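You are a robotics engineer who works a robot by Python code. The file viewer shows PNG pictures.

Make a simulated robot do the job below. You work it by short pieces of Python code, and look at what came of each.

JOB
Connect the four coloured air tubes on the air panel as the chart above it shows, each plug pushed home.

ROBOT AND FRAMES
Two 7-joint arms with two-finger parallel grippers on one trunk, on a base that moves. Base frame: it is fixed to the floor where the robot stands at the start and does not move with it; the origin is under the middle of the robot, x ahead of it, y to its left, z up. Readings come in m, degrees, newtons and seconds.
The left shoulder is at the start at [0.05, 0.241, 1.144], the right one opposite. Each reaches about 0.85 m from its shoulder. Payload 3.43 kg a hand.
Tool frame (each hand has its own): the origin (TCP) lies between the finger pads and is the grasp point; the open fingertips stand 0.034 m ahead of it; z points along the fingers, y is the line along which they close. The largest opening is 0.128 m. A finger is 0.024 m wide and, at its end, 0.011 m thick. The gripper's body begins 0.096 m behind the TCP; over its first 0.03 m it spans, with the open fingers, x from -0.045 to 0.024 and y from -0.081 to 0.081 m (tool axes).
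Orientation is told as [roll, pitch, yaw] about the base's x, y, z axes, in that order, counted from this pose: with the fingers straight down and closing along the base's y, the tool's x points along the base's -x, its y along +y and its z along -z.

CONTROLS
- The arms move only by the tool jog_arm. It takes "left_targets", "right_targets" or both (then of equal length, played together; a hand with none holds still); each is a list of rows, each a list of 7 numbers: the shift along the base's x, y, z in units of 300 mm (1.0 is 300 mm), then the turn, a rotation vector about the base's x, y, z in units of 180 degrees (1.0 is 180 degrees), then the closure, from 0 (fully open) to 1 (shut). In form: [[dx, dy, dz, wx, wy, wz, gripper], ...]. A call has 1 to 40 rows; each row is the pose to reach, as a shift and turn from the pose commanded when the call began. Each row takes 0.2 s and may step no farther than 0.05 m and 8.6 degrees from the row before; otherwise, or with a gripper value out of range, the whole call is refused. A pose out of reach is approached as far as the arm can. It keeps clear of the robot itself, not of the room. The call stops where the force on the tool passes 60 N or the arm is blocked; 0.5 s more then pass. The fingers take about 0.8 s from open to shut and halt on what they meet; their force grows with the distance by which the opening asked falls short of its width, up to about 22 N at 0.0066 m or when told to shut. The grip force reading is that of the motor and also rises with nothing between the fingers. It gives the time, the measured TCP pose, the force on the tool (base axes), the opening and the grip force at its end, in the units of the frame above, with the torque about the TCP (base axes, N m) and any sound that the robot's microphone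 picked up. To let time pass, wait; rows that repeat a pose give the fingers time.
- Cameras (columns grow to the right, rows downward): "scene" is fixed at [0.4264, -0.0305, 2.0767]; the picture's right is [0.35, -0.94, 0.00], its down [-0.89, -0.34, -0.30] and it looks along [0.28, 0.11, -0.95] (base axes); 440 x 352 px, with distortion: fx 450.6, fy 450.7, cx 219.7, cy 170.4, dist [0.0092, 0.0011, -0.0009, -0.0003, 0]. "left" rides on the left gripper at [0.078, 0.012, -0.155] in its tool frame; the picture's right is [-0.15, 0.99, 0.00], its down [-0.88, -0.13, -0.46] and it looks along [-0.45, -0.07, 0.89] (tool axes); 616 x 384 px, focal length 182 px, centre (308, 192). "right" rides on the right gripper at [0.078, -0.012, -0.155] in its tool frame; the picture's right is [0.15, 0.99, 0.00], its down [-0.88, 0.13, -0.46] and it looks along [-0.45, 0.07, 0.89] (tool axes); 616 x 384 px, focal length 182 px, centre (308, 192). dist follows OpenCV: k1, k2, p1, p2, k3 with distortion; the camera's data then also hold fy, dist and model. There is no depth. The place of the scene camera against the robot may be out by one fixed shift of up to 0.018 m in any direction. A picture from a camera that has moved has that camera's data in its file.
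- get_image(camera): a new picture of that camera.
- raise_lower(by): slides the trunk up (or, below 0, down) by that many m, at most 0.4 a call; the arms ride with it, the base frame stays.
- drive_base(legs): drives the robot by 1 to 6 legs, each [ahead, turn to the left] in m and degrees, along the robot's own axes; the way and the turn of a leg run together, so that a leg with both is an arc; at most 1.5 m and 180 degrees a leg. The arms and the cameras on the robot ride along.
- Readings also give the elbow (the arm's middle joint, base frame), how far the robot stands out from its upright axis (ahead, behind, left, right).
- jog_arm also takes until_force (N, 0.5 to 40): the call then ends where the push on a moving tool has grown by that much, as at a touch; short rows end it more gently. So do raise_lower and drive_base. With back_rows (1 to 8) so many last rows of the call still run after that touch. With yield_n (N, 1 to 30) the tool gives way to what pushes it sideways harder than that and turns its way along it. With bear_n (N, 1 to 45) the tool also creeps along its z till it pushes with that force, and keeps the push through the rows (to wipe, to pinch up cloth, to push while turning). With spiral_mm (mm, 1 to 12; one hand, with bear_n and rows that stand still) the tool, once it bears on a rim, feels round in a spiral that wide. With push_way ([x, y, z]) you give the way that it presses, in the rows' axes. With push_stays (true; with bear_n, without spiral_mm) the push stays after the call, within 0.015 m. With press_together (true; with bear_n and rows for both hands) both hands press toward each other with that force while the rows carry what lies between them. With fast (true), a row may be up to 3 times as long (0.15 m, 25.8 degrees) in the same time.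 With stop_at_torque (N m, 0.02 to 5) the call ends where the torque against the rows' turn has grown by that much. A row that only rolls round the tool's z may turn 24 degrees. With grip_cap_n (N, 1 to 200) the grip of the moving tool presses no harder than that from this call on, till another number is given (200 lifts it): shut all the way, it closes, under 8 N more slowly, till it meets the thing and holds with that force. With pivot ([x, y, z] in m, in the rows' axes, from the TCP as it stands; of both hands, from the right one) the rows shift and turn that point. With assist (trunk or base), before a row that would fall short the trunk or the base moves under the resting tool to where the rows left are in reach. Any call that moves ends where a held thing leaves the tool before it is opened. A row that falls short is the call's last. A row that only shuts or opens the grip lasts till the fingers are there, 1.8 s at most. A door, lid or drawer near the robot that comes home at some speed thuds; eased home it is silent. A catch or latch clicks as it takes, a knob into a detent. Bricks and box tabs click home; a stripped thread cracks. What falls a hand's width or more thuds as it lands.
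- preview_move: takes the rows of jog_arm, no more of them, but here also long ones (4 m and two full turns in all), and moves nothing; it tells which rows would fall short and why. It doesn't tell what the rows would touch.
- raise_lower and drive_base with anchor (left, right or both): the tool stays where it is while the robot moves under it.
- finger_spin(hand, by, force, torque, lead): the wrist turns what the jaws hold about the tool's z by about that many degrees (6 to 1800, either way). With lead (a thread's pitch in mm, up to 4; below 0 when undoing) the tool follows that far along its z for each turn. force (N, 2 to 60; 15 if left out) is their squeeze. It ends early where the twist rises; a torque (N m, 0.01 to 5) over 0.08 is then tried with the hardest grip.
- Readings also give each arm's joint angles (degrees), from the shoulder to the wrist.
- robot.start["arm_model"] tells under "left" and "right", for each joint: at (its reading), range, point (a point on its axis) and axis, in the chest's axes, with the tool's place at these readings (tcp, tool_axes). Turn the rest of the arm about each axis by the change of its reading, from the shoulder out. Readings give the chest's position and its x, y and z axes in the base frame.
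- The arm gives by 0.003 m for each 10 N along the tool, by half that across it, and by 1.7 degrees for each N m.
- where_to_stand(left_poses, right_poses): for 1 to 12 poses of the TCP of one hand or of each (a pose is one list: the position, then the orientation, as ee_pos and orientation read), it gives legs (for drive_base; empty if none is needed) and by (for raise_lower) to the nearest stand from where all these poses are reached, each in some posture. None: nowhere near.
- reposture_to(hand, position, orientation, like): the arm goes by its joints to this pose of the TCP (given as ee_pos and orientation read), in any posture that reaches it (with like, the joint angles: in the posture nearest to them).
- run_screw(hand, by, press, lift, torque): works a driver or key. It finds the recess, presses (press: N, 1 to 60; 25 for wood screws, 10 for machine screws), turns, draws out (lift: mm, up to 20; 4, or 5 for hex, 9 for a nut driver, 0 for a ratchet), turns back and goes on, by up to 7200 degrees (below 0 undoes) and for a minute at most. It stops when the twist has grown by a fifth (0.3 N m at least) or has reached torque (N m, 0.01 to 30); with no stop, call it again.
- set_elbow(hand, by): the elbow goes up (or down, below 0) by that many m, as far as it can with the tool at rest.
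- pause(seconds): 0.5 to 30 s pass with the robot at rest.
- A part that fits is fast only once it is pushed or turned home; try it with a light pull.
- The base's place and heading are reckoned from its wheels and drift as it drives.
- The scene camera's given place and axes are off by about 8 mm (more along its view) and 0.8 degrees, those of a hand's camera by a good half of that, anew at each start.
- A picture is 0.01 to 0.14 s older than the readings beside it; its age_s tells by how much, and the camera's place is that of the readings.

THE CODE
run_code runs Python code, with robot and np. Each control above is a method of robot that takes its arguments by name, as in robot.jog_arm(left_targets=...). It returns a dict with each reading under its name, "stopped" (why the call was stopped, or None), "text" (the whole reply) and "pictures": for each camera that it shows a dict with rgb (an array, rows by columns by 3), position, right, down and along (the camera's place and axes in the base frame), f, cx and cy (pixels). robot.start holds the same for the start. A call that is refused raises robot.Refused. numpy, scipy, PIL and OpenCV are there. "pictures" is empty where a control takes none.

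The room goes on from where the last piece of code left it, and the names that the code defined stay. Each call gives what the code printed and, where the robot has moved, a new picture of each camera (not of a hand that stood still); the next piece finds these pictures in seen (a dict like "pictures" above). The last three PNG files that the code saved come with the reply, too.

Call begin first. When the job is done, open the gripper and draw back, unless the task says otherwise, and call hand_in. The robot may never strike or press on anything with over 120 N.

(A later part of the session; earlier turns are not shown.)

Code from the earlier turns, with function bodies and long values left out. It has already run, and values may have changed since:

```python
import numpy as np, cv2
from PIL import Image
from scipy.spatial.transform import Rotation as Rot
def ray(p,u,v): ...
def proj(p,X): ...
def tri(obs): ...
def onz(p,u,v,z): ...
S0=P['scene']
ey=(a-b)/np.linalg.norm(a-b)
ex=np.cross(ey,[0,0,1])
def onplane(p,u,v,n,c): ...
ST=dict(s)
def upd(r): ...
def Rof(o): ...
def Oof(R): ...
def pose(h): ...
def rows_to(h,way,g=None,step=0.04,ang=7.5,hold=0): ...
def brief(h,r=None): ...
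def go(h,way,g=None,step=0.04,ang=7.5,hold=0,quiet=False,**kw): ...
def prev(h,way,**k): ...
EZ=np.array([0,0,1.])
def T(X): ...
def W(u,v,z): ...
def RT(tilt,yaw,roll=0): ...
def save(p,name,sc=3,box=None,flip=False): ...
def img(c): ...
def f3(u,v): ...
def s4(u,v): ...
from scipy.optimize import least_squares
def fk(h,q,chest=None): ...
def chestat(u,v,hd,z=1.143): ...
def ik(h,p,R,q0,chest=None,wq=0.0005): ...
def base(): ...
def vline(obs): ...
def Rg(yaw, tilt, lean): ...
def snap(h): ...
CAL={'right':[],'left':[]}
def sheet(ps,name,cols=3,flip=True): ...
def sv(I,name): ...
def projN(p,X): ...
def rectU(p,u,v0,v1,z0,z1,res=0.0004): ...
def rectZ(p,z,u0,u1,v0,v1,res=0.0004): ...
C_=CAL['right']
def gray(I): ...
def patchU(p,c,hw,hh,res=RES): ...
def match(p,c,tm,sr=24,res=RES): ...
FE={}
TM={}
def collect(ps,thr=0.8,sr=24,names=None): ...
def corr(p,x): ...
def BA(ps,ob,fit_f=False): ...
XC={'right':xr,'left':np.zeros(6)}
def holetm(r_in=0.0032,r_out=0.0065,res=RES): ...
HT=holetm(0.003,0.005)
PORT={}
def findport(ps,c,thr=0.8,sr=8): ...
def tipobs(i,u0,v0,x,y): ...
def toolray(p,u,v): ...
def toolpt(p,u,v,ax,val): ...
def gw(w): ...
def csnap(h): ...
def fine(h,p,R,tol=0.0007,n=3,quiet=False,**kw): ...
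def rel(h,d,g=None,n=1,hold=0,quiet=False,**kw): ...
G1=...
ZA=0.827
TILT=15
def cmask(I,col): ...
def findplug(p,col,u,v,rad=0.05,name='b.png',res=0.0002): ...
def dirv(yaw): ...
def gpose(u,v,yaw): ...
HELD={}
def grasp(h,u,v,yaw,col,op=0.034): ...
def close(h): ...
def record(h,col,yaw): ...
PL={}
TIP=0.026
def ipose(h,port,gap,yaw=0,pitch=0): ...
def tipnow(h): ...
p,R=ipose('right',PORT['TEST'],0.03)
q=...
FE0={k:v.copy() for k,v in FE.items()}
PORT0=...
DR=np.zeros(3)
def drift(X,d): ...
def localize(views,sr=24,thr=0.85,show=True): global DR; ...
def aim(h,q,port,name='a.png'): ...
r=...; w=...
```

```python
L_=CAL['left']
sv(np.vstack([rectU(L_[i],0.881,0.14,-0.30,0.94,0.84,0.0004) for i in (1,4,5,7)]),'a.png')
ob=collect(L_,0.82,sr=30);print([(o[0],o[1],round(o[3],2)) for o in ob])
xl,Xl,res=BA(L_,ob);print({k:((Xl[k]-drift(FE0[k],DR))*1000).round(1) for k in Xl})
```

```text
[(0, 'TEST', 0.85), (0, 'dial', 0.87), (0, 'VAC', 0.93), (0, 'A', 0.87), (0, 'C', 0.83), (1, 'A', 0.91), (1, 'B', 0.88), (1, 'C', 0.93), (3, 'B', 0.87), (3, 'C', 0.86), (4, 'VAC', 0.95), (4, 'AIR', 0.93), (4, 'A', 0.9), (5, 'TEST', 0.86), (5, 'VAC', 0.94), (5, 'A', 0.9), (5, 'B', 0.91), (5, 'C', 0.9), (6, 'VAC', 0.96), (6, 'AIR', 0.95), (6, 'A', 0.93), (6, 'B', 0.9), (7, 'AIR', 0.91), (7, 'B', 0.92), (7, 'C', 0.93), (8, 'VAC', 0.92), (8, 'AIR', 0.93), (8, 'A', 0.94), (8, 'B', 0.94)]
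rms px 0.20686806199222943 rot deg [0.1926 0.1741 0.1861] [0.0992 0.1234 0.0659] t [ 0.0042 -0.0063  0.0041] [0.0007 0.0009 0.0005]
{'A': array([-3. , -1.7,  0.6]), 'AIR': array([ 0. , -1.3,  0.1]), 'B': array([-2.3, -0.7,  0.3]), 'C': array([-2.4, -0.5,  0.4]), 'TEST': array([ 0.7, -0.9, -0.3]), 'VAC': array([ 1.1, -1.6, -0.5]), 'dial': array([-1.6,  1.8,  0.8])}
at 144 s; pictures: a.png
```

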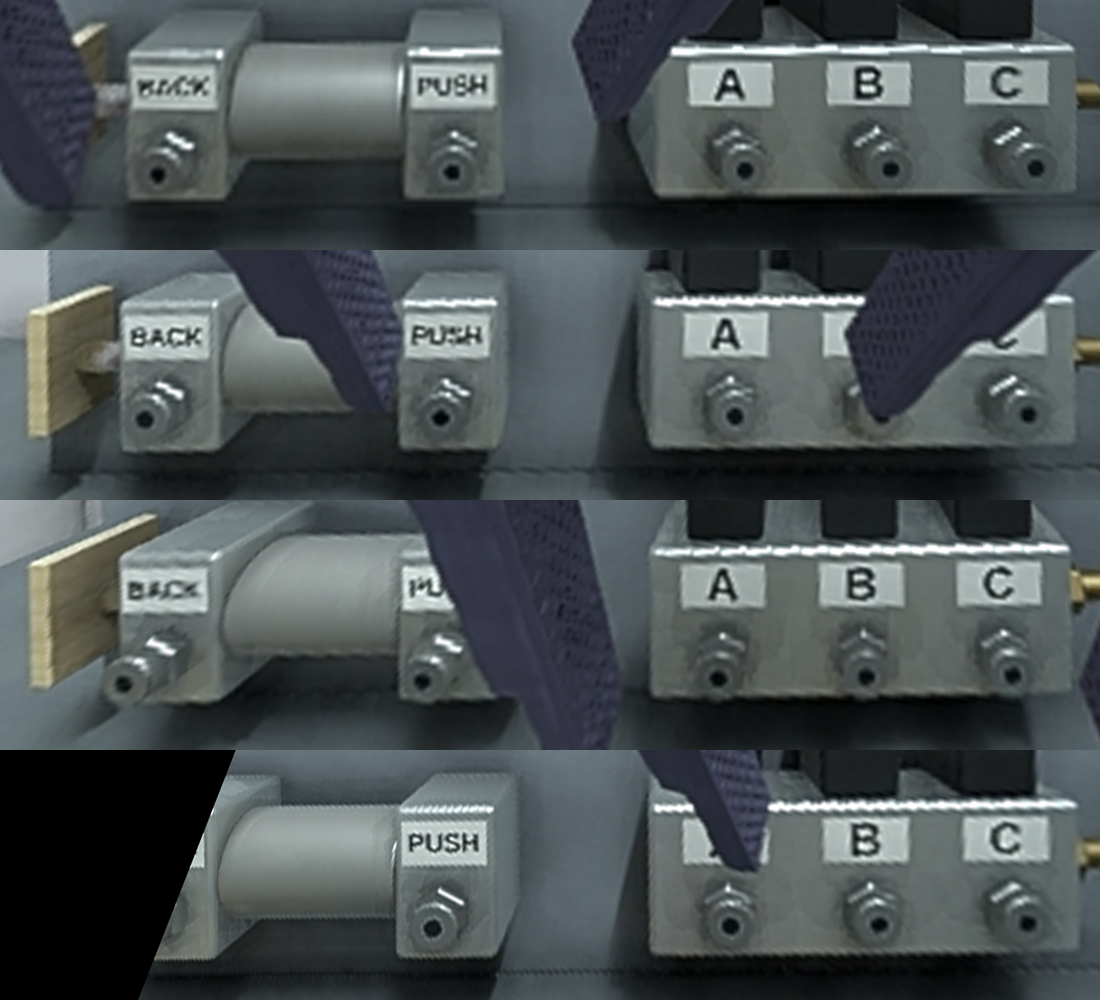

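```python
XC['left']=xl
LC=[corr(p,xl) for p in L_]
for nm,v in [('PUSH',-0.035),('BACK',0.078)]:
    c=np.array([0.878,v,0.899]);vi={'PUSH':7,'BACK':4}[nm]
    I=gray(patchU(LC[vi],c,44,30));m=(I>np.percentile(I,55)).astype(np.uint8)
    FE0[nm]=c;TM[nm]=gray(patchU(LC[vi],c,40,24))
    PORT0[nm]=np.array([0.865,v,0.8732])
views=[(p,'right',0) for p in C_]+[(p,'left',1) for p in L_]
rawq=snap('right');views.append((rawq,'right',1))
def gather(views,XC,F,H):
    ob=[]
    for i,(p,h,g) in enumerate(views):
        pc=corr(p,XC[h])
        for nm in F:
            px,sc=match(pc,F[nm],TM[nm],12)
            if sc>0.84: ob.append((i,nm,px))
        for nm in H:
            px,sc=match(pc,H[nm],HT,6)
            if sc>0.84: ob.append((i,'h'+nm,px))
    return ob
def joint(views,ob,F,H):
    names=list(F)+['h'+k for k in H];X0=[F[k] for k in F]+[H[k] for k in H]
    def f(x):
        xc={'right':x[:6],'left':x[6:12]};d=x[12:15];pv=x[15:15+3*len(views)].reshape(-1,3);Xs=x[15+3*len(views):].reshape(-1,3)
        cs=[]
        for j,(p,h,g) in enumerate(views):
            y=xc[h].copy();y[:3]+=pv[j];cs.append(corr(p,y))
        e=[projN(cs[i],W(*(Xs[names.index(n)] if views[i][2] else drift(Xs[names.index(n)],d))))-px for i,n,px in ob]
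        return np.r_[np.concatenate(e)/0.25,x[:3]/0.008,x[3:6]/0.005,x[6:9]/0.008,x[9:12]/0.005,d/[0.003,0.003,0.005],pv.ravel()/0.001,(Xs-np.array(X0)).ravel()/0.02]
    x0=np.r_[XC['right'],XC['left'],np.zeros(3+3*len(views)),np.concatenate(X0)]
    r=least_squares(f,x0,x_scale=0.001,loss='soft_l1');x=r.x
    print('rms',np.sqrt(np.mean((r.fun[:2*len(ob)]*0.25)**2)),len(ob));print(x[:6],x[6:12],x[12:15])
    Xs=x[15+3*len(views):].reshape(-1,3)
    for n,X in zip(names,Xs): print(n,X,sum(o[1]==n for o in ob))
    return {'right':x[:6],'left':x[6:12]},{k:Xs[names.index(k)] for k in F},{k:Xs[names.index('h'+k)] for k in H}
ob=gather(views,XC,FE0,PORT0);XC2,F2,H2=joint(views,ob,FE0,PORT0)
ob=gather(views,XC2,F2,H2);XC2,F2,H2=joint(views,ob,F2,H2)
```

```text
rms 0.12113556770157659 173
[-0.0002 -0.0005 -0.0003  0.0016  0.0002  0.0055] [ 0.0065  0.0019  0.0035  0.0037 -0.0055  0.0041] [ 0.0009  0.0002 -0.0008]
TEST [ 0.8812 -0.5497  0.8984] 6
dial [ 0.8853 -0.5496  0.9364] 9
VAC [ 0.8804 -0.4251  0.8994] 12
AIR [ 0.88   -0.3736  0.8996] 9
A [ 0.8782 -0.1444  0.8994] 11
B [ 0.8786 -0.1998  0.8993] 10
C [ 0.879  -0.2553  0.8992] 10
PUSH [ 0.877  -0.0352  0.8997] 8
BACK [0.8763 0.0756 0.8988] 6
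hTEST [ 0.8674 -0.5497  0.8731] 13
hVAC [ 0.8664 -0.4256  0.8734] 12
hAIR [ 0.8661 -0.3736  0.8734] 14
hC [ 0.8652 -0.2549  0.8735] 14
hB [ 0.8648 -0.1999  0.8736] 11
hA [ 0.8645 -0.1449  0.8735] 11
hPUSH [ 0.8633 -0.0356  0.8739] 10
hBACK [0.8622 0.0734 0.8742] 7
rms 0.11946009531012845 178
[ 0.0004 -0.0003 -0.0003  0.0015  0.0003  0.0056] [ 0.0065  0.0017  0.0036  0.0037 -0.0056  0.0041] [ 0.0009  0.0002 -0.0005]
TEST [ 0.8812 -0.5497  0.8983] 6
dial [ 0.8853 -0.5497  0.9363] 9
VAC [ 0.8804 -0.4252  0.8992] 12
AIR [ 0.88   -0.3737  0.8995] 9
A [ 0.8783 -0.1445  0.8992] 11
B [ 0.8787 -0.1998  0.8992] 10
C [ 0.8791 -0.2554  0.8991] 10
PUSH [ 0.877  -0.0353  0.8996] 8
BACK [0.8764 0.0756 0.8987] 6
hTEST [ 0.8673 -0.5497  0.8731] 14
hVAC [ 0.8664 -0.4257  0.8732] 12
hAIR [ 0.8662 -0.3737  0.8733] 14
hC [ 0.8652 -0.2549  0.8734] 14
hB [ 0.8648 -0.2     0.8735] 13
hA [ 0.8644 -0.145   0.8735] 14
hPUSH [ 0.8633 -0.0357  0.8739] 9
hBACK [0.8622 0.0735 0.8741] 7
at 144 s; pictures: none, as the robot has not moved
```

```python
XC=XC2;FE0=F2;PORT0=H2;DR=np.zeros(3);PORT={k:v.copy() for k,v in PORT0.items()};FE=FE0
w=[(W(0.78,-0.41,0.895),RT(45,-45))]
r=prev('left',w)
if 'every row' in r['text']: go('left',w,g=0.98,step=0.015,hold=3)
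ct,dt=PL['right'];PL['right']=(ct-0.0055*dt,dt)
p,R=ipose('right',PORT['TEST'],0.008,yaw=0.5)
go('right',[(p,R)],step=0.005,hold=2,until_force=4);fine('right',p,R)
q=csnap('right');aim('right',q,'TEST');ql=csnap('left')
def patchV(p,v,u0,u1,z0,z1,res=0.0001):
    U,Z=np.meshgrid(np.arange(u0,u1,res),np.arange(z0,z1,-res));X=U[...,None]*ex+v*ey+Z[...,None]*EZ
    m=projN(p,X).astype(np.float32);return cv2.remap(p['rgb'],m[...,0],m[...,1],cv2.INTER_CUBIC)
def side(p,port,name='b.png'):
    c=PORT[port];I=patchV(p,c[1],c[0]-0.07,c[0]+0.03,c[2]+0.03,c[2]-0.03).copy()
    cv2.drawMarker(I,(700,300),(0,255,255),cv2.MARKER_CROSS,14,1)
    for k in range(0,1000,100): cv2.line(I,(k,0),(k,15),(255,255,0),1)
    cv2.line(I,(0,300),(150,300),(0,255,255),1);sv(I,name)
side(ql,'TEST');save(ql,'c.png',6,(200,150,360,290),flip=True)
```

```text
every row is in reach
left t 146.9 stop: None uvz [ 0.7798 -0.4097  0.896 ] ori [  0.3    -45.     -45.2229] F [-0.4 -0.8 -0.8] w 0.0027 gf 0.0 q [77.9, 36.5, -93.9, 106.3, -129.6, 43.6, -140.7] elb [ 0.547 -0.017  1.108]
right t 149.0 stop: None uvz [ 0.8235 -0.5514  0.9043] ori [  0.3    -14.7      0.7771] F [-0.1  1.5  0.5] w 0.0145 gf 21.8 q [92.5, 26.0, -99.5, 82.0, -98.9, 73.6, -122.6] elb [ 0.578 -0.784  1.172]
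right t 151.4 stop: None uvz [ 0.8233 -0.5495  0.9028] ori [  0.2    -15.3      0.2771] F [-0.4 -0.  -0.5] w 0.0145 gf 22.1 q [92.5, 25.9, -99.6, 82.5, -99.6, 73.3, -121.4] elb [ 0.579 -0.789  1.172]
tip [ 0.8573 -0.5492  0.8719] port [ 0.8673 -0.5497  0.8731] hole seen [ 0.8673 -0.5493  0.8707] 0.95
at 151 s; pictures: scene, right, left, a.png, b.png, c.png
```

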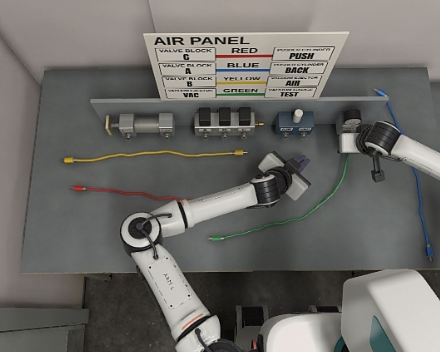

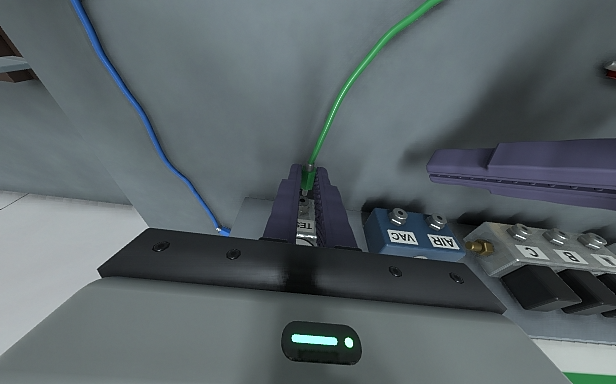

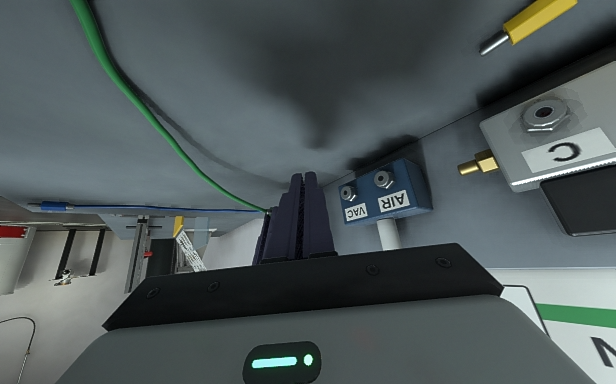

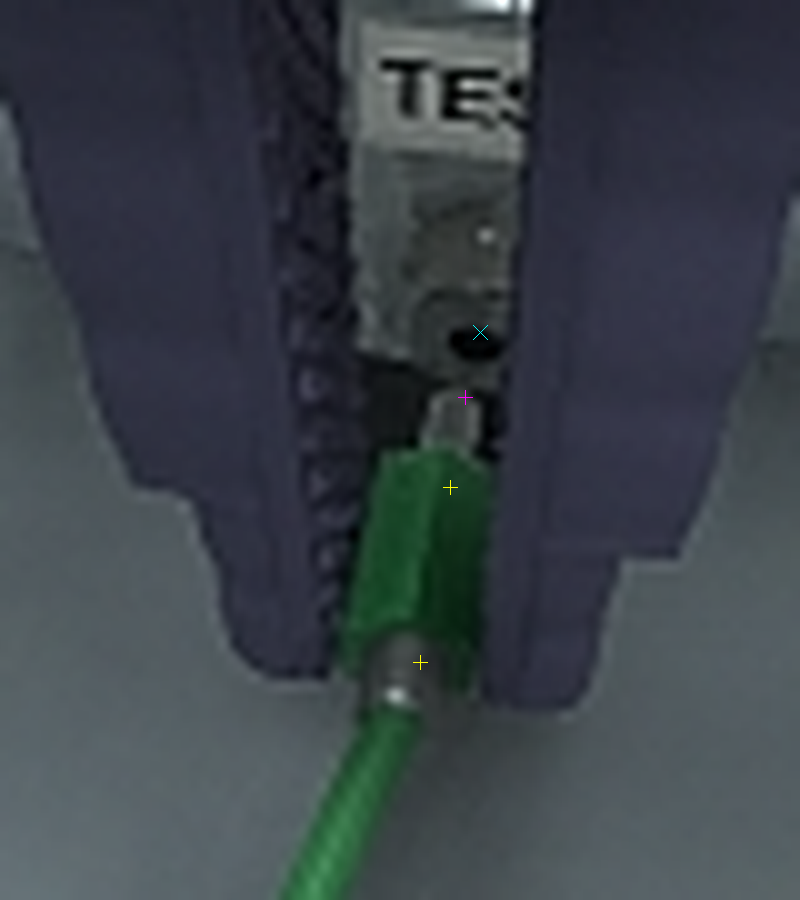

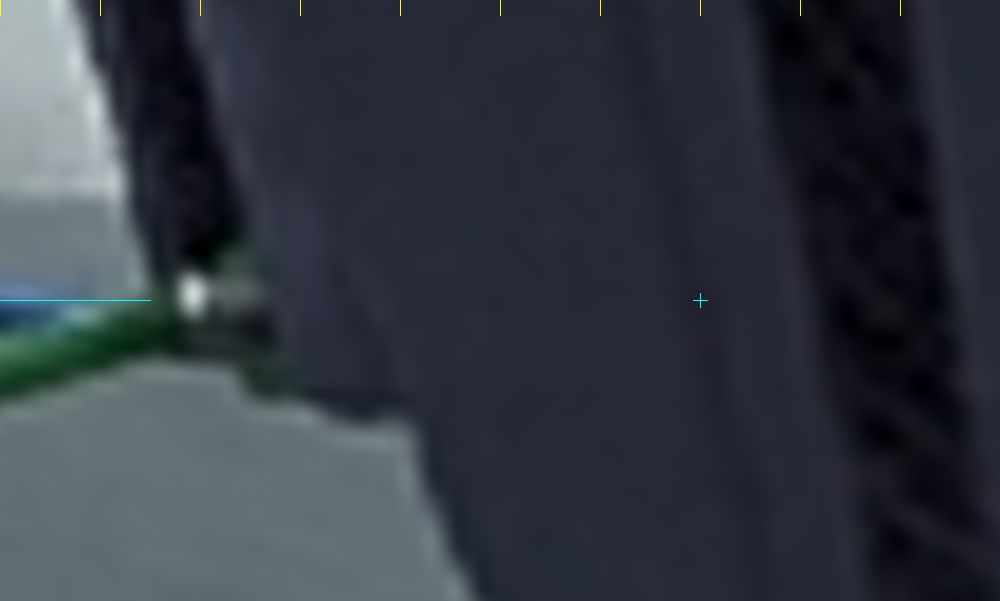

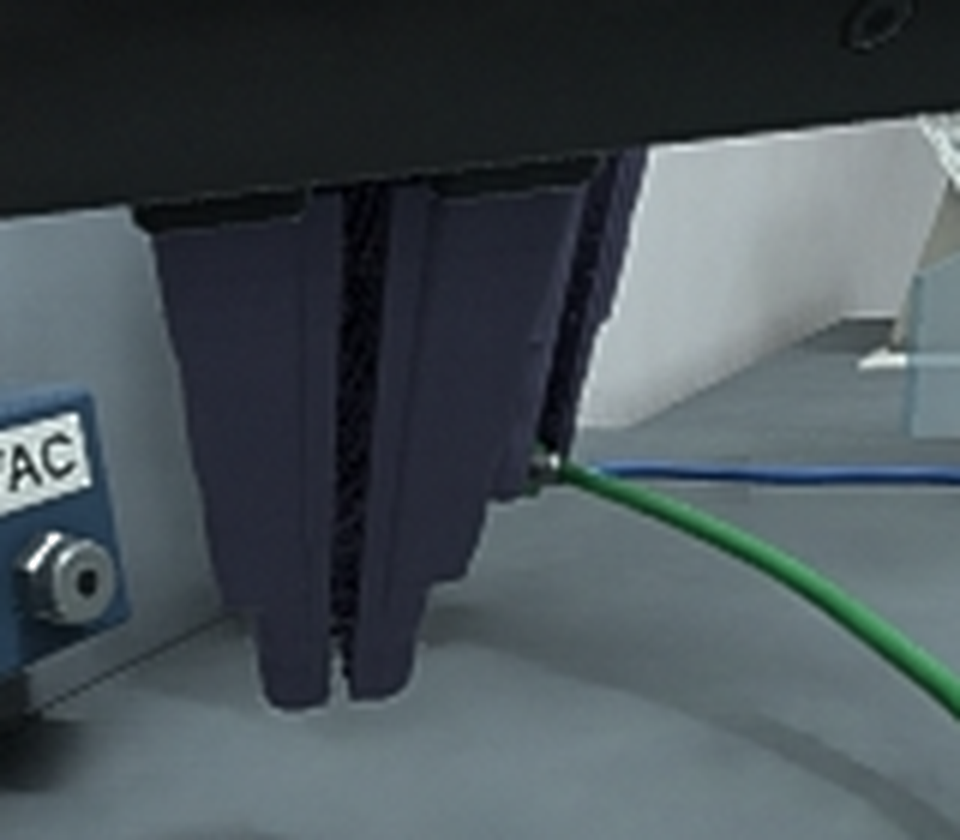

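```python
rel('left',[0,0,0],g=gw(0.075),hold=3)
ql=csnap('left');side(ql,'TEST');save(ql,'c.png',10,(250,170,340,240),flip=True)
q=csnap('right');aim('right',q,'TEST');brief('right')
```

```text
left t 153.2 stop: None uvz [ 0.7798 -0.4094  0.896 ] ori [  0.3    -45.     -45.2229] F [-0.7  0.8  0.5] w 0.0754 gf 0.1 q [77.9, 36.5, -93.9, 106.3, -129.6, 43.6, -140.7] elb [ 0.547 -0.017  1.108]
tip [ 0.8572 -0.5492  0.8716] port [ 0.8673 -0.5497  0.8731] hole seen [ 0.8673 -0.5493  0.8706] 0.96
right t 153.2 stop: None uvz [ 0.8232 -0.5495  0.9026] ori [ -0.1    -15.2      0.5771] F [ 0.3 -0.4  0. ] w 0.0145 gf 22.3 q [92.5, 25.8, -99.7, 82.4, -99.7, 73.5, -121.7] elb [ 0.58  -0.783  1.175]
at 153 s; pictures: scene, left, b.png, c.png, a.png
```

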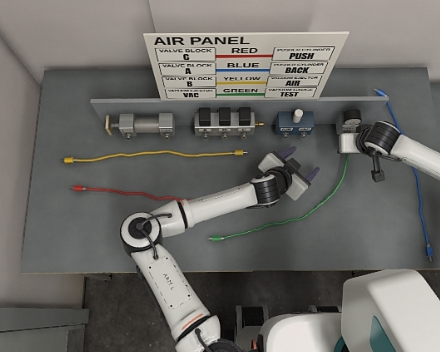

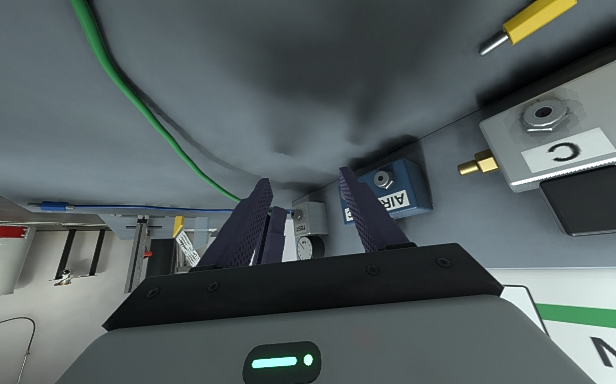

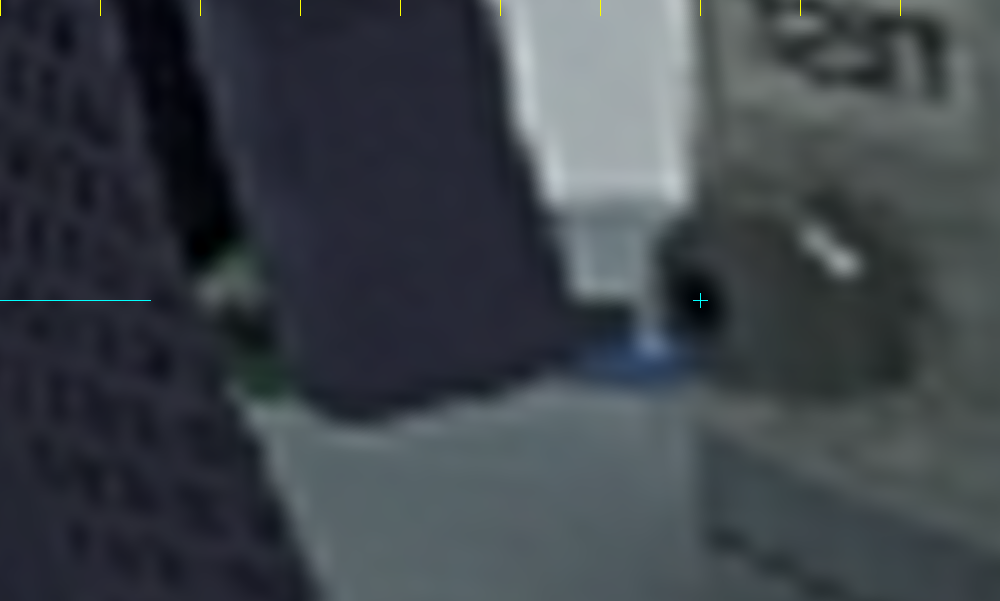

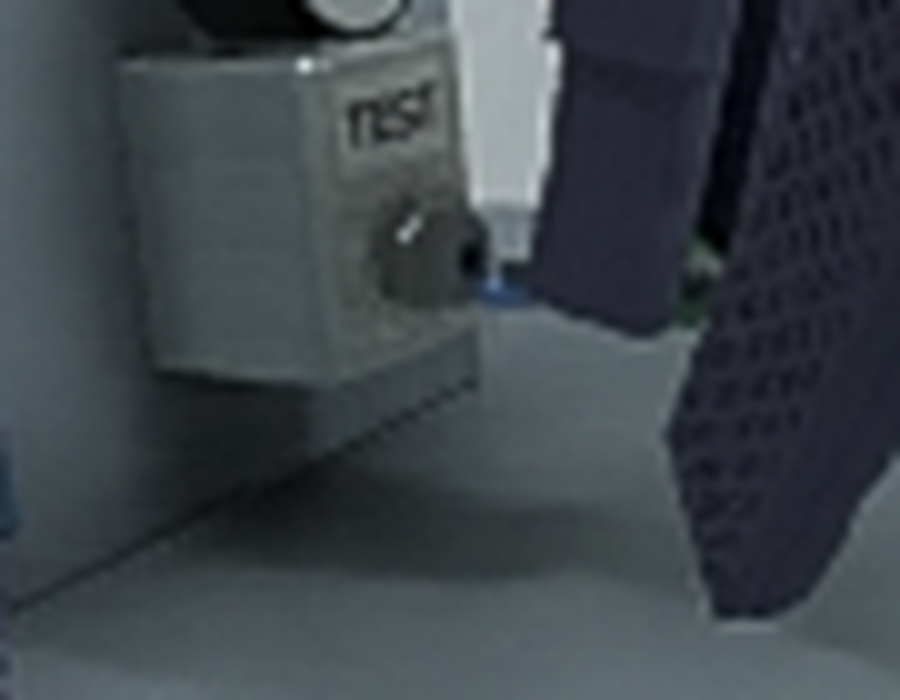

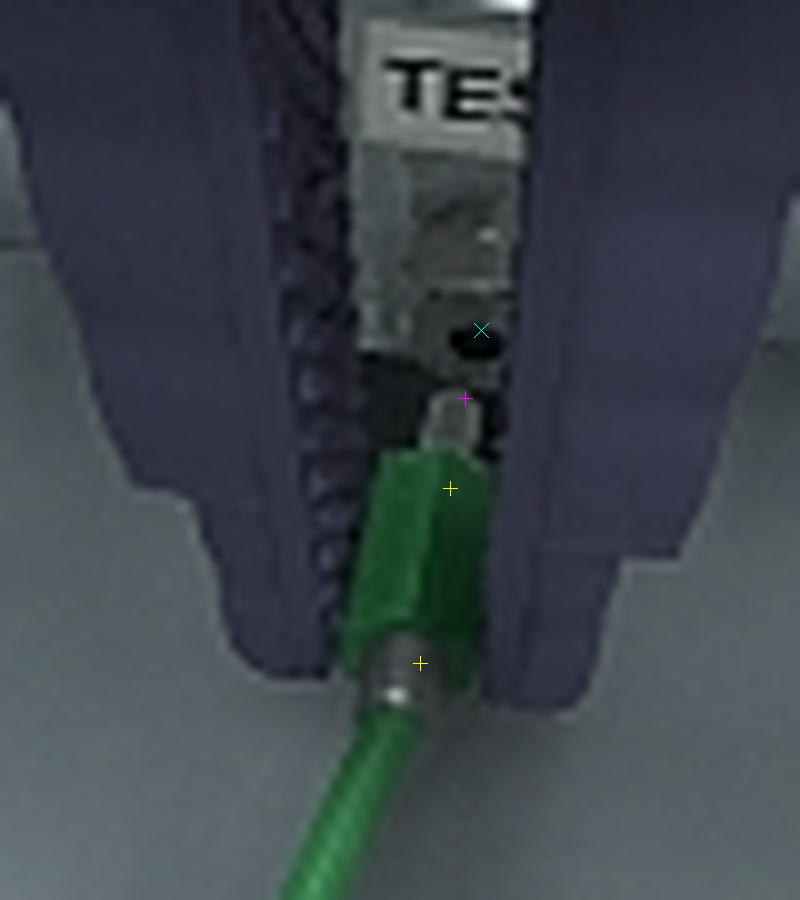

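```python
rel('right',W(0,-0.001,0.002),hold=2)
ql=csnap('left');side(ql,'TEST','a.png')
r=rel('right',W(0.016,0,0),n=16,until_force=6);print(r['text'][:150]);print(tipnow('right'))
ql=csnap('left');side(ql,'TEST','b.png');q=csnap('right');aim('right',q,'TEST','c.png')
```

```text
right t 153.9 stop: None uvz [ 0.8236 -0.5502  0.9043] ori [ -0.1    -15.2      0.5771] F [ 0.3  0.7 -0.8] w 0.0145 gf 22.1 q [92.7, 26.0, -99.6, 82.5, -99.6, 73.6, -121.8] elb [ 0.58  -0.787  1.175]
right t 157.5 stop: None uvz [ 0.8385 -0.5497  0.9058] ori [ -0.3    -15.       0.5771] F [-3.1 -0.8  0.8] w 0.0145 gf 22.2 q [92.3, 23.9, -99.2, 77.4, -98.6, 73.6, -125.0] elb [ 0.583 -0.777  1.172]
t: 157.5
left_ee_pos: [0.8746, -0.1025, 0.8962]
left_orientation: [0.3, -45.0, -24.2]
left_ft_force: [0.4, -0.5, 0.3]
left_wrist_torque: [0.0, 0.02, 0
[ 0.8724 -0.5496  0.8747]
tip [ 0.8724 -0.5496  0.8747] port [ 0.8673 -0.5497  0.8731] hole seen None 0
at 157 s; pictures: scene, right, a.png, b.png, c.png
```

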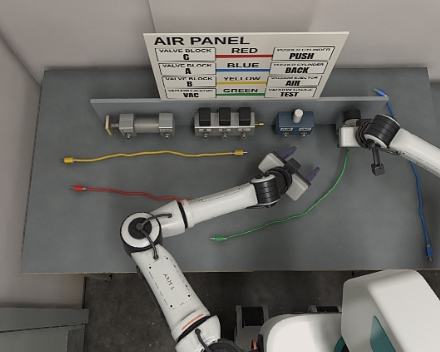

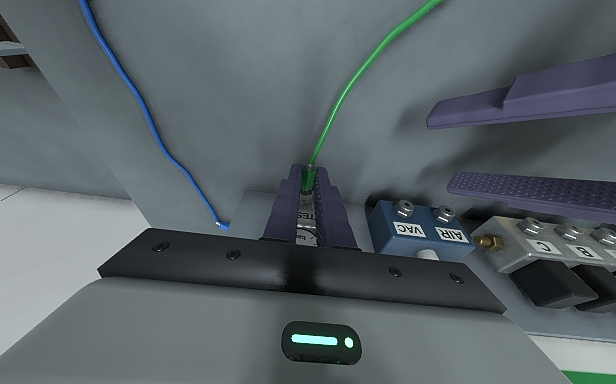

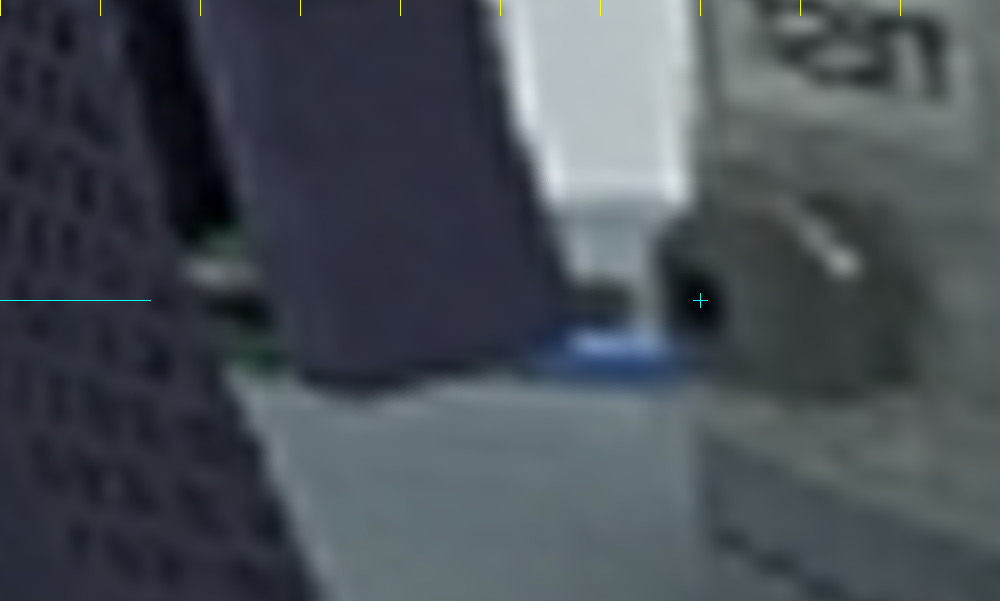

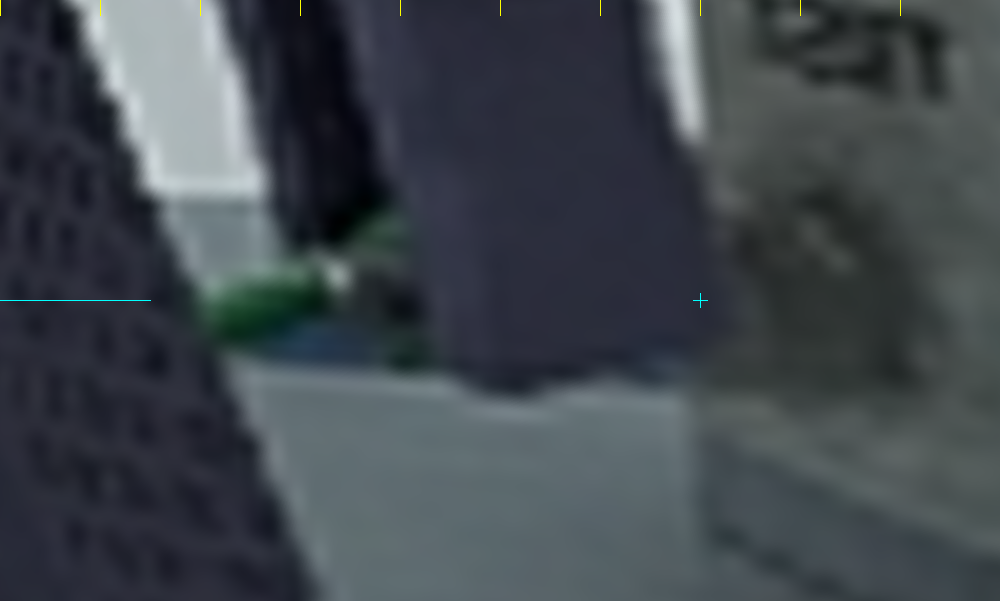

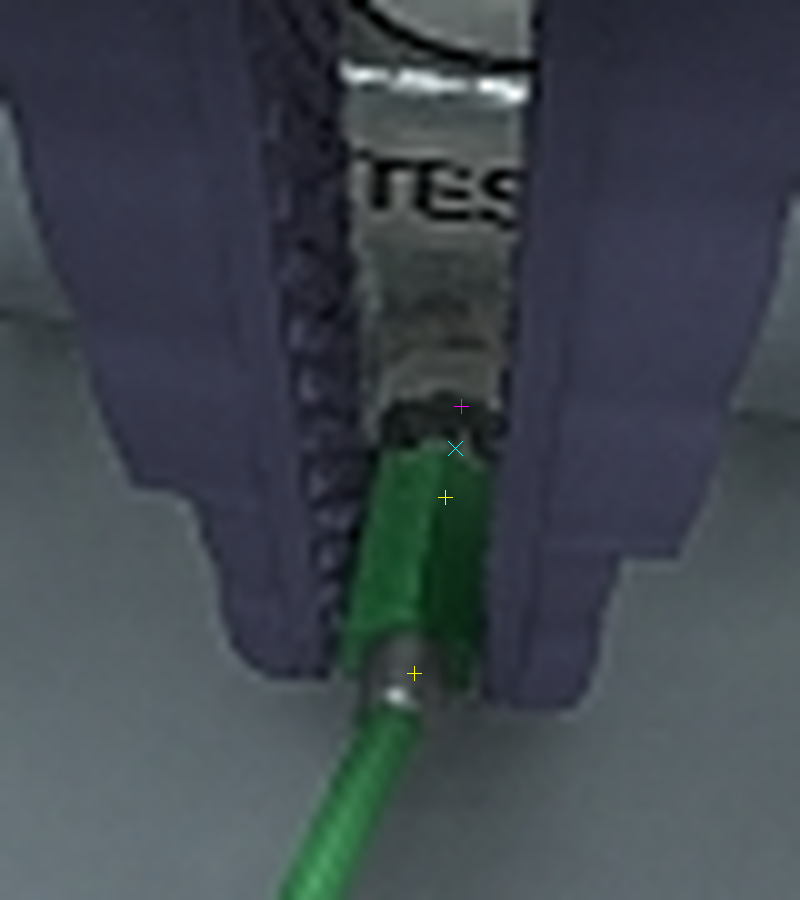

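```python
KNOWN=set(ST.keys())|{'pictures'}
def extra(r):
    return [l for l in r['text'].split('\n') if not any(l.startswith(k) for k in ['t:','left_','right_','left joints','right joints','trunk travel','robot x','stands out','chest '])]
def push(h,n,step=0.0015,fmax=18):
    for i in range(n):
        r=rel(h,dirv(0.5)*step,hold=2,quiet=True)
        F=T(r[h+'_ft_force']);print(i,'tip',tipnow(h),'F',F.round(1),'w',r[h+'_gripper_width'],extra(r))
        if -F[0]>fmax or r['stopped']: break
push('right',8)
ql=csnap('left');side(ql,'TEST','b.png');q=csnap('right');aim('right',q,'TEST','c.png')
```

```text
0 tip [ 0.8746 -0.5502  0.8746] F [-4.9 -2.6  0.5] w 0.0145 []
1 tip [ 0.8744 -0.5501  0.8741] F [-6.5 -0.4  1.7] w 0.0145 []
2 tip [ 0.8747 -0.5501  0.8742] F [-8.6 -2.   2.3] w 0.0145 []
3 tip [ 0.8743 -0.5506  0.8742] F [-11.2  -3.3   1.7] w 0.0145 []
4 tip [ 0.8746 -0.5508  0.8741] F [-12.2  -3.4   2. ] w 0.0145 []
5 tip [ 0.876  -0.55    0.8741] F [-13.4  -1.9   2.3] w 0.0145 []
6 tip [ 0.8793 -0.5501  0.8742] F [-10.3  -2.8   1. ] w 0.0145 ['heard: snap']
7 tip [ 0.8808 -0.5501  0.8742] F [-12.2  -2.9   2.1] w 0.0145 []
tip [ 0.8808 -0.5501  0.8742] port [ 0.8673 -0.5497  0.8731] hole seen None 0
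at 163 s; pictures: scene, right, b.png, c.png
```

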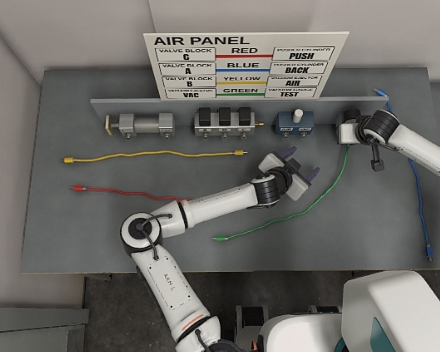

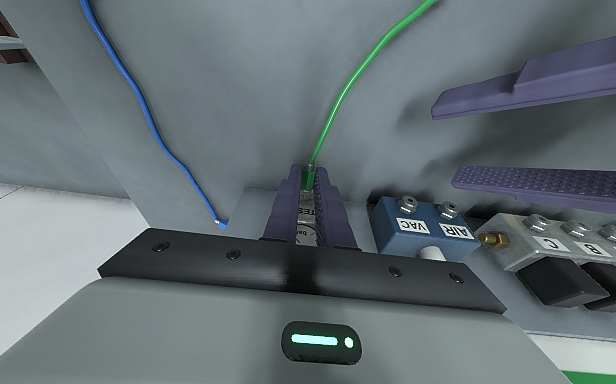

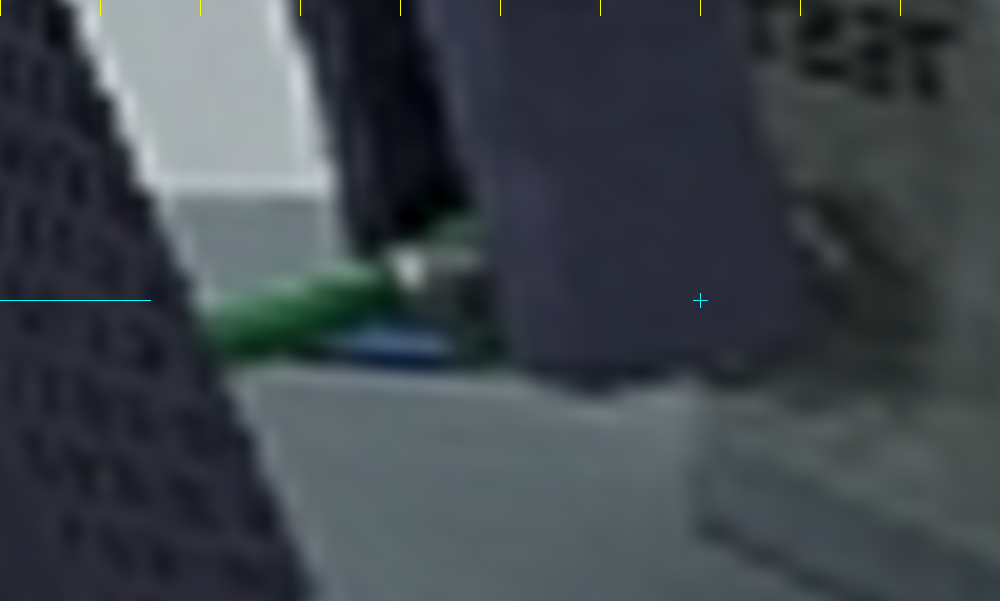

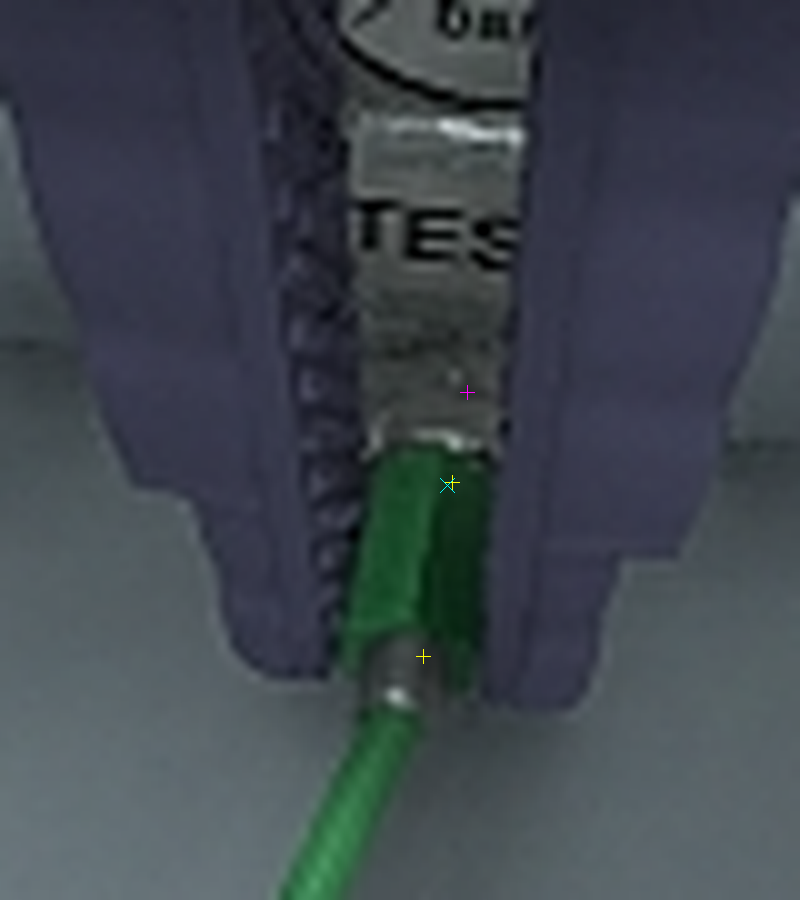

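```python
push('right',3,fmax=16)
def unload(h,n=12,pull=3.0):
    for i in range(n):
        F=T(ST[h+'_ft_force'])[0]
        d=0.003 if F<-6 else 0.0012
        r=rel(h,-dirv(0.5)*d,hold=2,quiet=True)
        F=T(r[h+'_ft_force']);print(' back',i,'tip',tipnow(h),'F',F.round(1),extra(r))
        if F[0]>pull or r['stopped']: break
unload('right')
r=robot.get_image(camera='right');print(r.keys())
```

```text
0 tip [ 0.8807 -0.5501  0.8741] F [-16.6  -3.    3.2] w 0.0145 []
 back 0 tip [ 0.8808 -0.5501  0.8741] F [-9.6 -2.   2.3] []
 back 1 tip [ 0.8808 -0.55    0.8741] F [-3.4 -1.   0. ] []
 back 2 tip [ 0.8809 -0.5502  0.8742] F [-2.7 -0.9 -0.1] []
 back 3 tip [ 0.8808 -0.5501  0.8741] F [-1.1 -0.3 -0.7] []
 back 4 tip [ 0.8808 -0.5501  0.8742] F [ 2.7  0.4 -0.4] []
 back 5 tip [ 0.8797 -0.5507  0.8759] F [ 3.7  0.9 -0.9] []
dict_keys(['stopped', 'text', 'taken', 'pictures'])
at 168 s; pictures: scene
```

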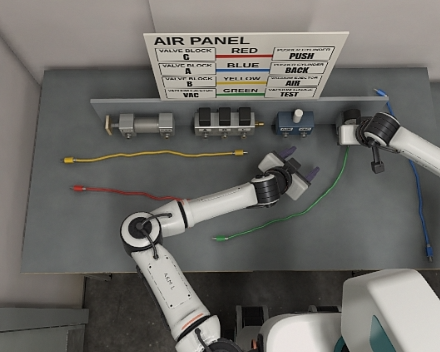

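```python
def release(h,op=0.03,up=0.05):
    for i in range(4):
        F=T(ST[h+'_ft_force'])[0]
        if abs(F)<1.6: break
        rel(h,dirv(0.5)*float(np.clip(F*0.0006,-0.003,0.003)),hold=2,quiet=True)
    r=rel(h,[0,0,0],g=gw(op),hold=2);print(extra(r))
    r=rel(h,W(-0.012,0,up),n=6,hold=2);print(extra(r))
release('right')
ql=csnap('left');side(ql,'TEST','b.png');q=csnap('right');save(q,'c.png',8,(260,130,360,230),flip=True)
```

```text
right t 170.5 stop: None uvz [ 0.8466 -0.55    0.9049] ori [ -0.3    -15.4      0.5771] F [ 0.8 -0.1 -0.1] w 0.0296 gf 0.1 q [92.0, 23.1, -99.1, 75.5, -98.9, 73.2, -125.8] elb [ 0.583 -0.771  1.169]
[]
right t 172.2 stop: None uvz [ 0.8346 -0.549   0.9561] ori [ -0.3    -15.4      0.5771] F [ 0.   0.1 -0.2] w 0.0296 gf 0.1 q [96.7, 24.7, -96.8, 79.2, -96.1, 78.3, -124.9] elb [ 0.581 -0.779  1.197]
[]
at 172 s; pictures: scene, right, b.png, c.png
```

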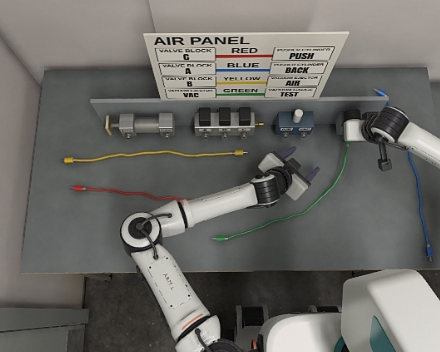

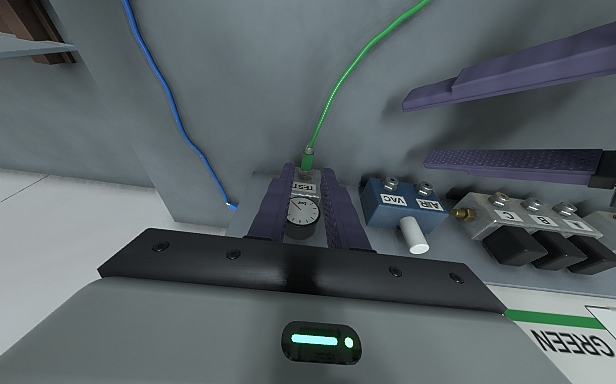

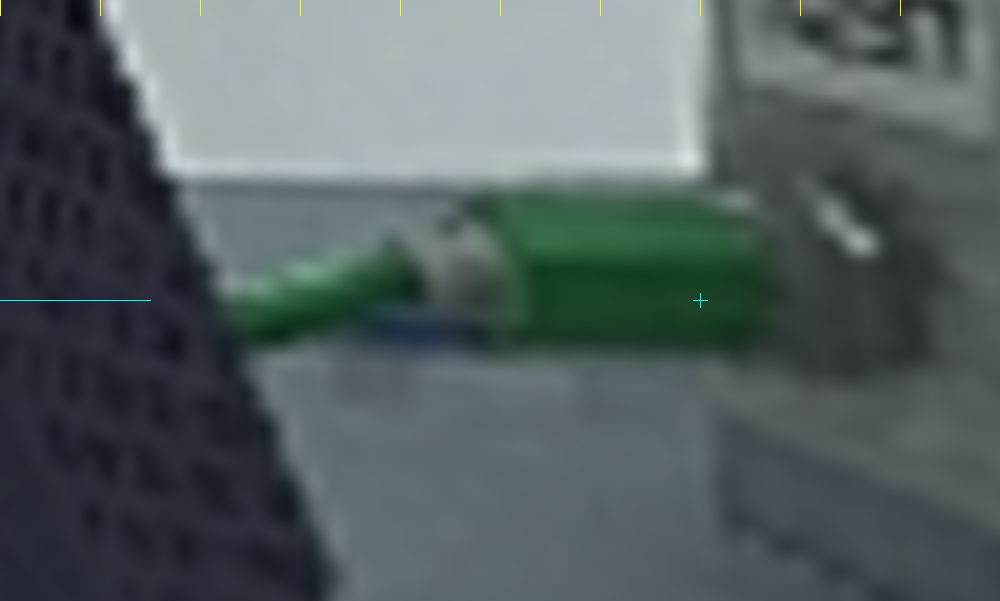

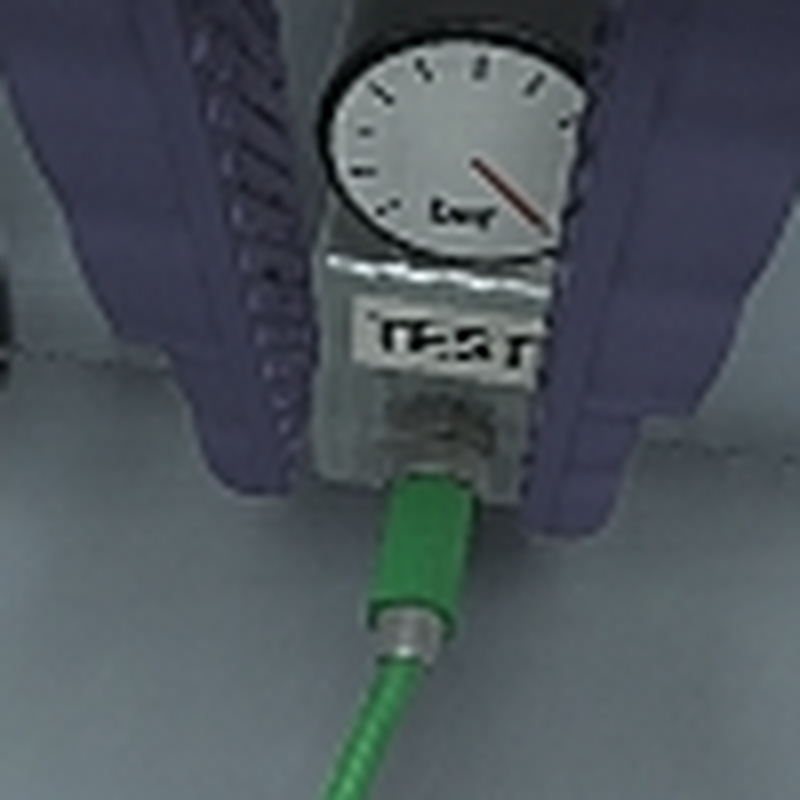

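```python
w=[(W(0.79,-0.60,0.98),RT(25,10)),(W(0.76,-0.66,0.94),RT(45,45))]
r=prev('right',w)
if 'every row' in r['text']: go('right',w,g=gw(0.09),step=0.02,hold=1)
def scenepos(u,v,z=0.826): return T(onz(S0,u,v,z))
c=scenepos(219,238);print(c)
w=[(W(0.72,-0.33,0.97),RT(30,0)),(W(0.62,-0.20,0.96),RT(15,60)),(W(c[0],c[1]+0.01,0.92),RT(15,103))]
r=prev('left',w)
if 'every row' in r['text']:
    go('left',w,g=gw(0.04),step=0.025,hold=2)
    q=csnap('left');o=findplug(q,'green',c[0],c[1])
```

```text
right hand would fall short: row 8 (row 8: joint 7 at its end (1 is at the shoulder); short by 0.011 m and 6.0 degrees; another posture of the arm reaches the last pose; with assist the robot looks for a place from which the rows are in reach)
[ 0.5843 -0.181   0.826 ]
every row is in reach
left t 177.2 stop: None uvz [ 0.5845 -0.1727  0.9214] ori [ -0.5    -15.     102.7771] F [-0.2  0.2 -0.4] w 0.0402 gf 0.2 q [75.8, 52.6, -77.1, 127.3, -97.5, 111.3, -4.2] elb [0.49  0.048 1.118]
green u,v,yaw(mod180),len,wid (np.float64(0.5851), np.float64(-0.1878), 90.0, 0.0252, 0.0154)
at 177 s; pictures: scene, left, b.png
```

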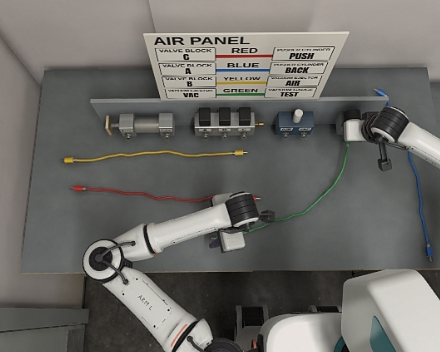

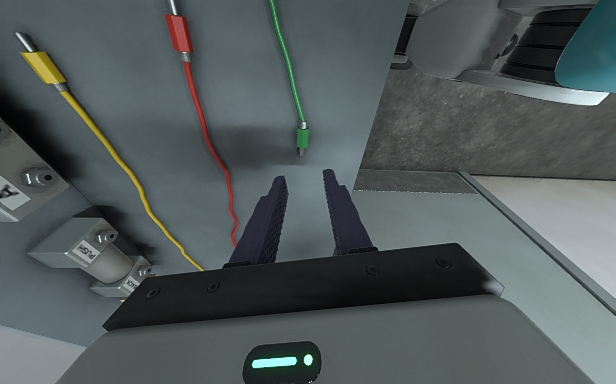

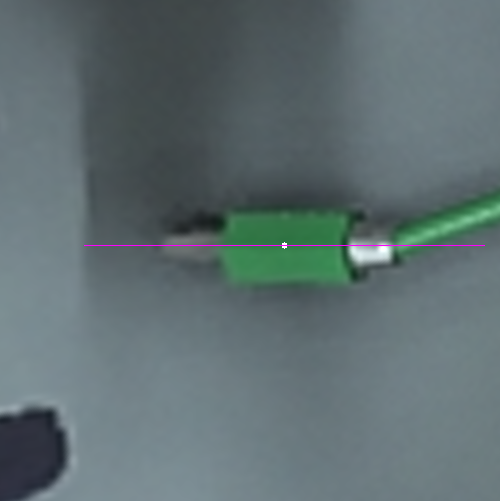

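```python
MNT={}
for h in CAL:
    Rs=[p['Rt'].T@np.stack([p['right'],p['down'],p['along']],1) for p in CAL[h]]
    MNT[h]=(Rot.from_matrix(Rs).mean().as_matrix(),np.array([0.078,0.012 if h=='left' else -0.012,-0.155]))
    print(h,np.mean([p['Rt'].T@(p['position']-p['tcp']) for p in CAL[h]],0),np.std([p['Rt'].T@(p['position']-p['tcp']) for p in CAL[h]],0))
def csnap(h):
    p=dict(img(h));Rc=np.stack([p['right'],p['down'],p['along']],1);U,_,Vt=np.linalg.svd(Rc);Rc=U@Vt
    p['Rt']=Rc@MNT[h][0].T;p['tcp']=p['position']-p['Rt']@MNT[h][1];p['hand']=h
    return corr(p,XC[h])
w=[(W(0.79,-0.60,0.98),RT(25,10)),(W(0.76,-0.65,0.94),RT(45,30))]
r=prev('right',w)
if 'every row' in r['text']: go('right',w,g=gw(0.1),step=0.02,hold=1)
def gpose(u,v,yaw):
    R=RT(TILT,yaw);return W(u,v,ZA+0.0005)-0.0065*dirv(yaw)-0.0305*R[:,2],R
def grasp(h,u,v,yaw,col,op=0.034):
    p,R=gpose(u,v,yaw)
    go(h,[(p+[0,0,0.025],R)],g=gw(op),step=0.02,hold=2,quiet=True)
    r=go(h,[(p,R)],step=0.002,until_force=3,hold=1)
    print('err mm',(T(pose(h)[0]-p)*1000).round(1))
    q=csnap(h);o=findplug(q,col,u,v)
    if o: print('detected centre in tool',q['Rt'].T@(W(o[0],o[1],ZA)-q['tcp']))
    return q
q=grasp('left',o[0],o[1],89.5,'green')
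```

```text
right [ 0.0772 -0.0115 -0.1554] [0.0009 0.0011 0.0008]
left [ 0.0777  0.0111 -0.1551] [0.0007 0.0005 0.0007]
every row is in reach
right t 179.3 stop: None uvz [ 0.7617 -0.6499  0.9405] ori [  0.1    -45.1     30.1771] F [-0.6  0.1  0. ] w 0.1002 gf 0.0 q [88.3, 70.0, -99.7, 120.7, -119.6, 39.8, -146.5] elb [ 0.416 -0.953  1.158]
left t 183.4 stop: None uvz [ 0.5853 -0.2009  0.8571] ori [  0.1    -14.7     89.4771] F [-0.2  0.3  0.8] w 0.0341 gf 0.0 q [74.2, 47.5, -90.3, 125.7, -108.6, 100.9, -11.8] elb [0.506 0.033 1.109]
err mm [0.3 1.3 0.1]
green u,v,yaw(mod180),len,wid (np.float64(0.5858), np.float64(-0.1863), 92.1, 0.0255, 0.0147)
detected centre in tool [-0.0067  0.0007  0.033 ]
at 183 s; pictures: scene, right, left, b.png
```

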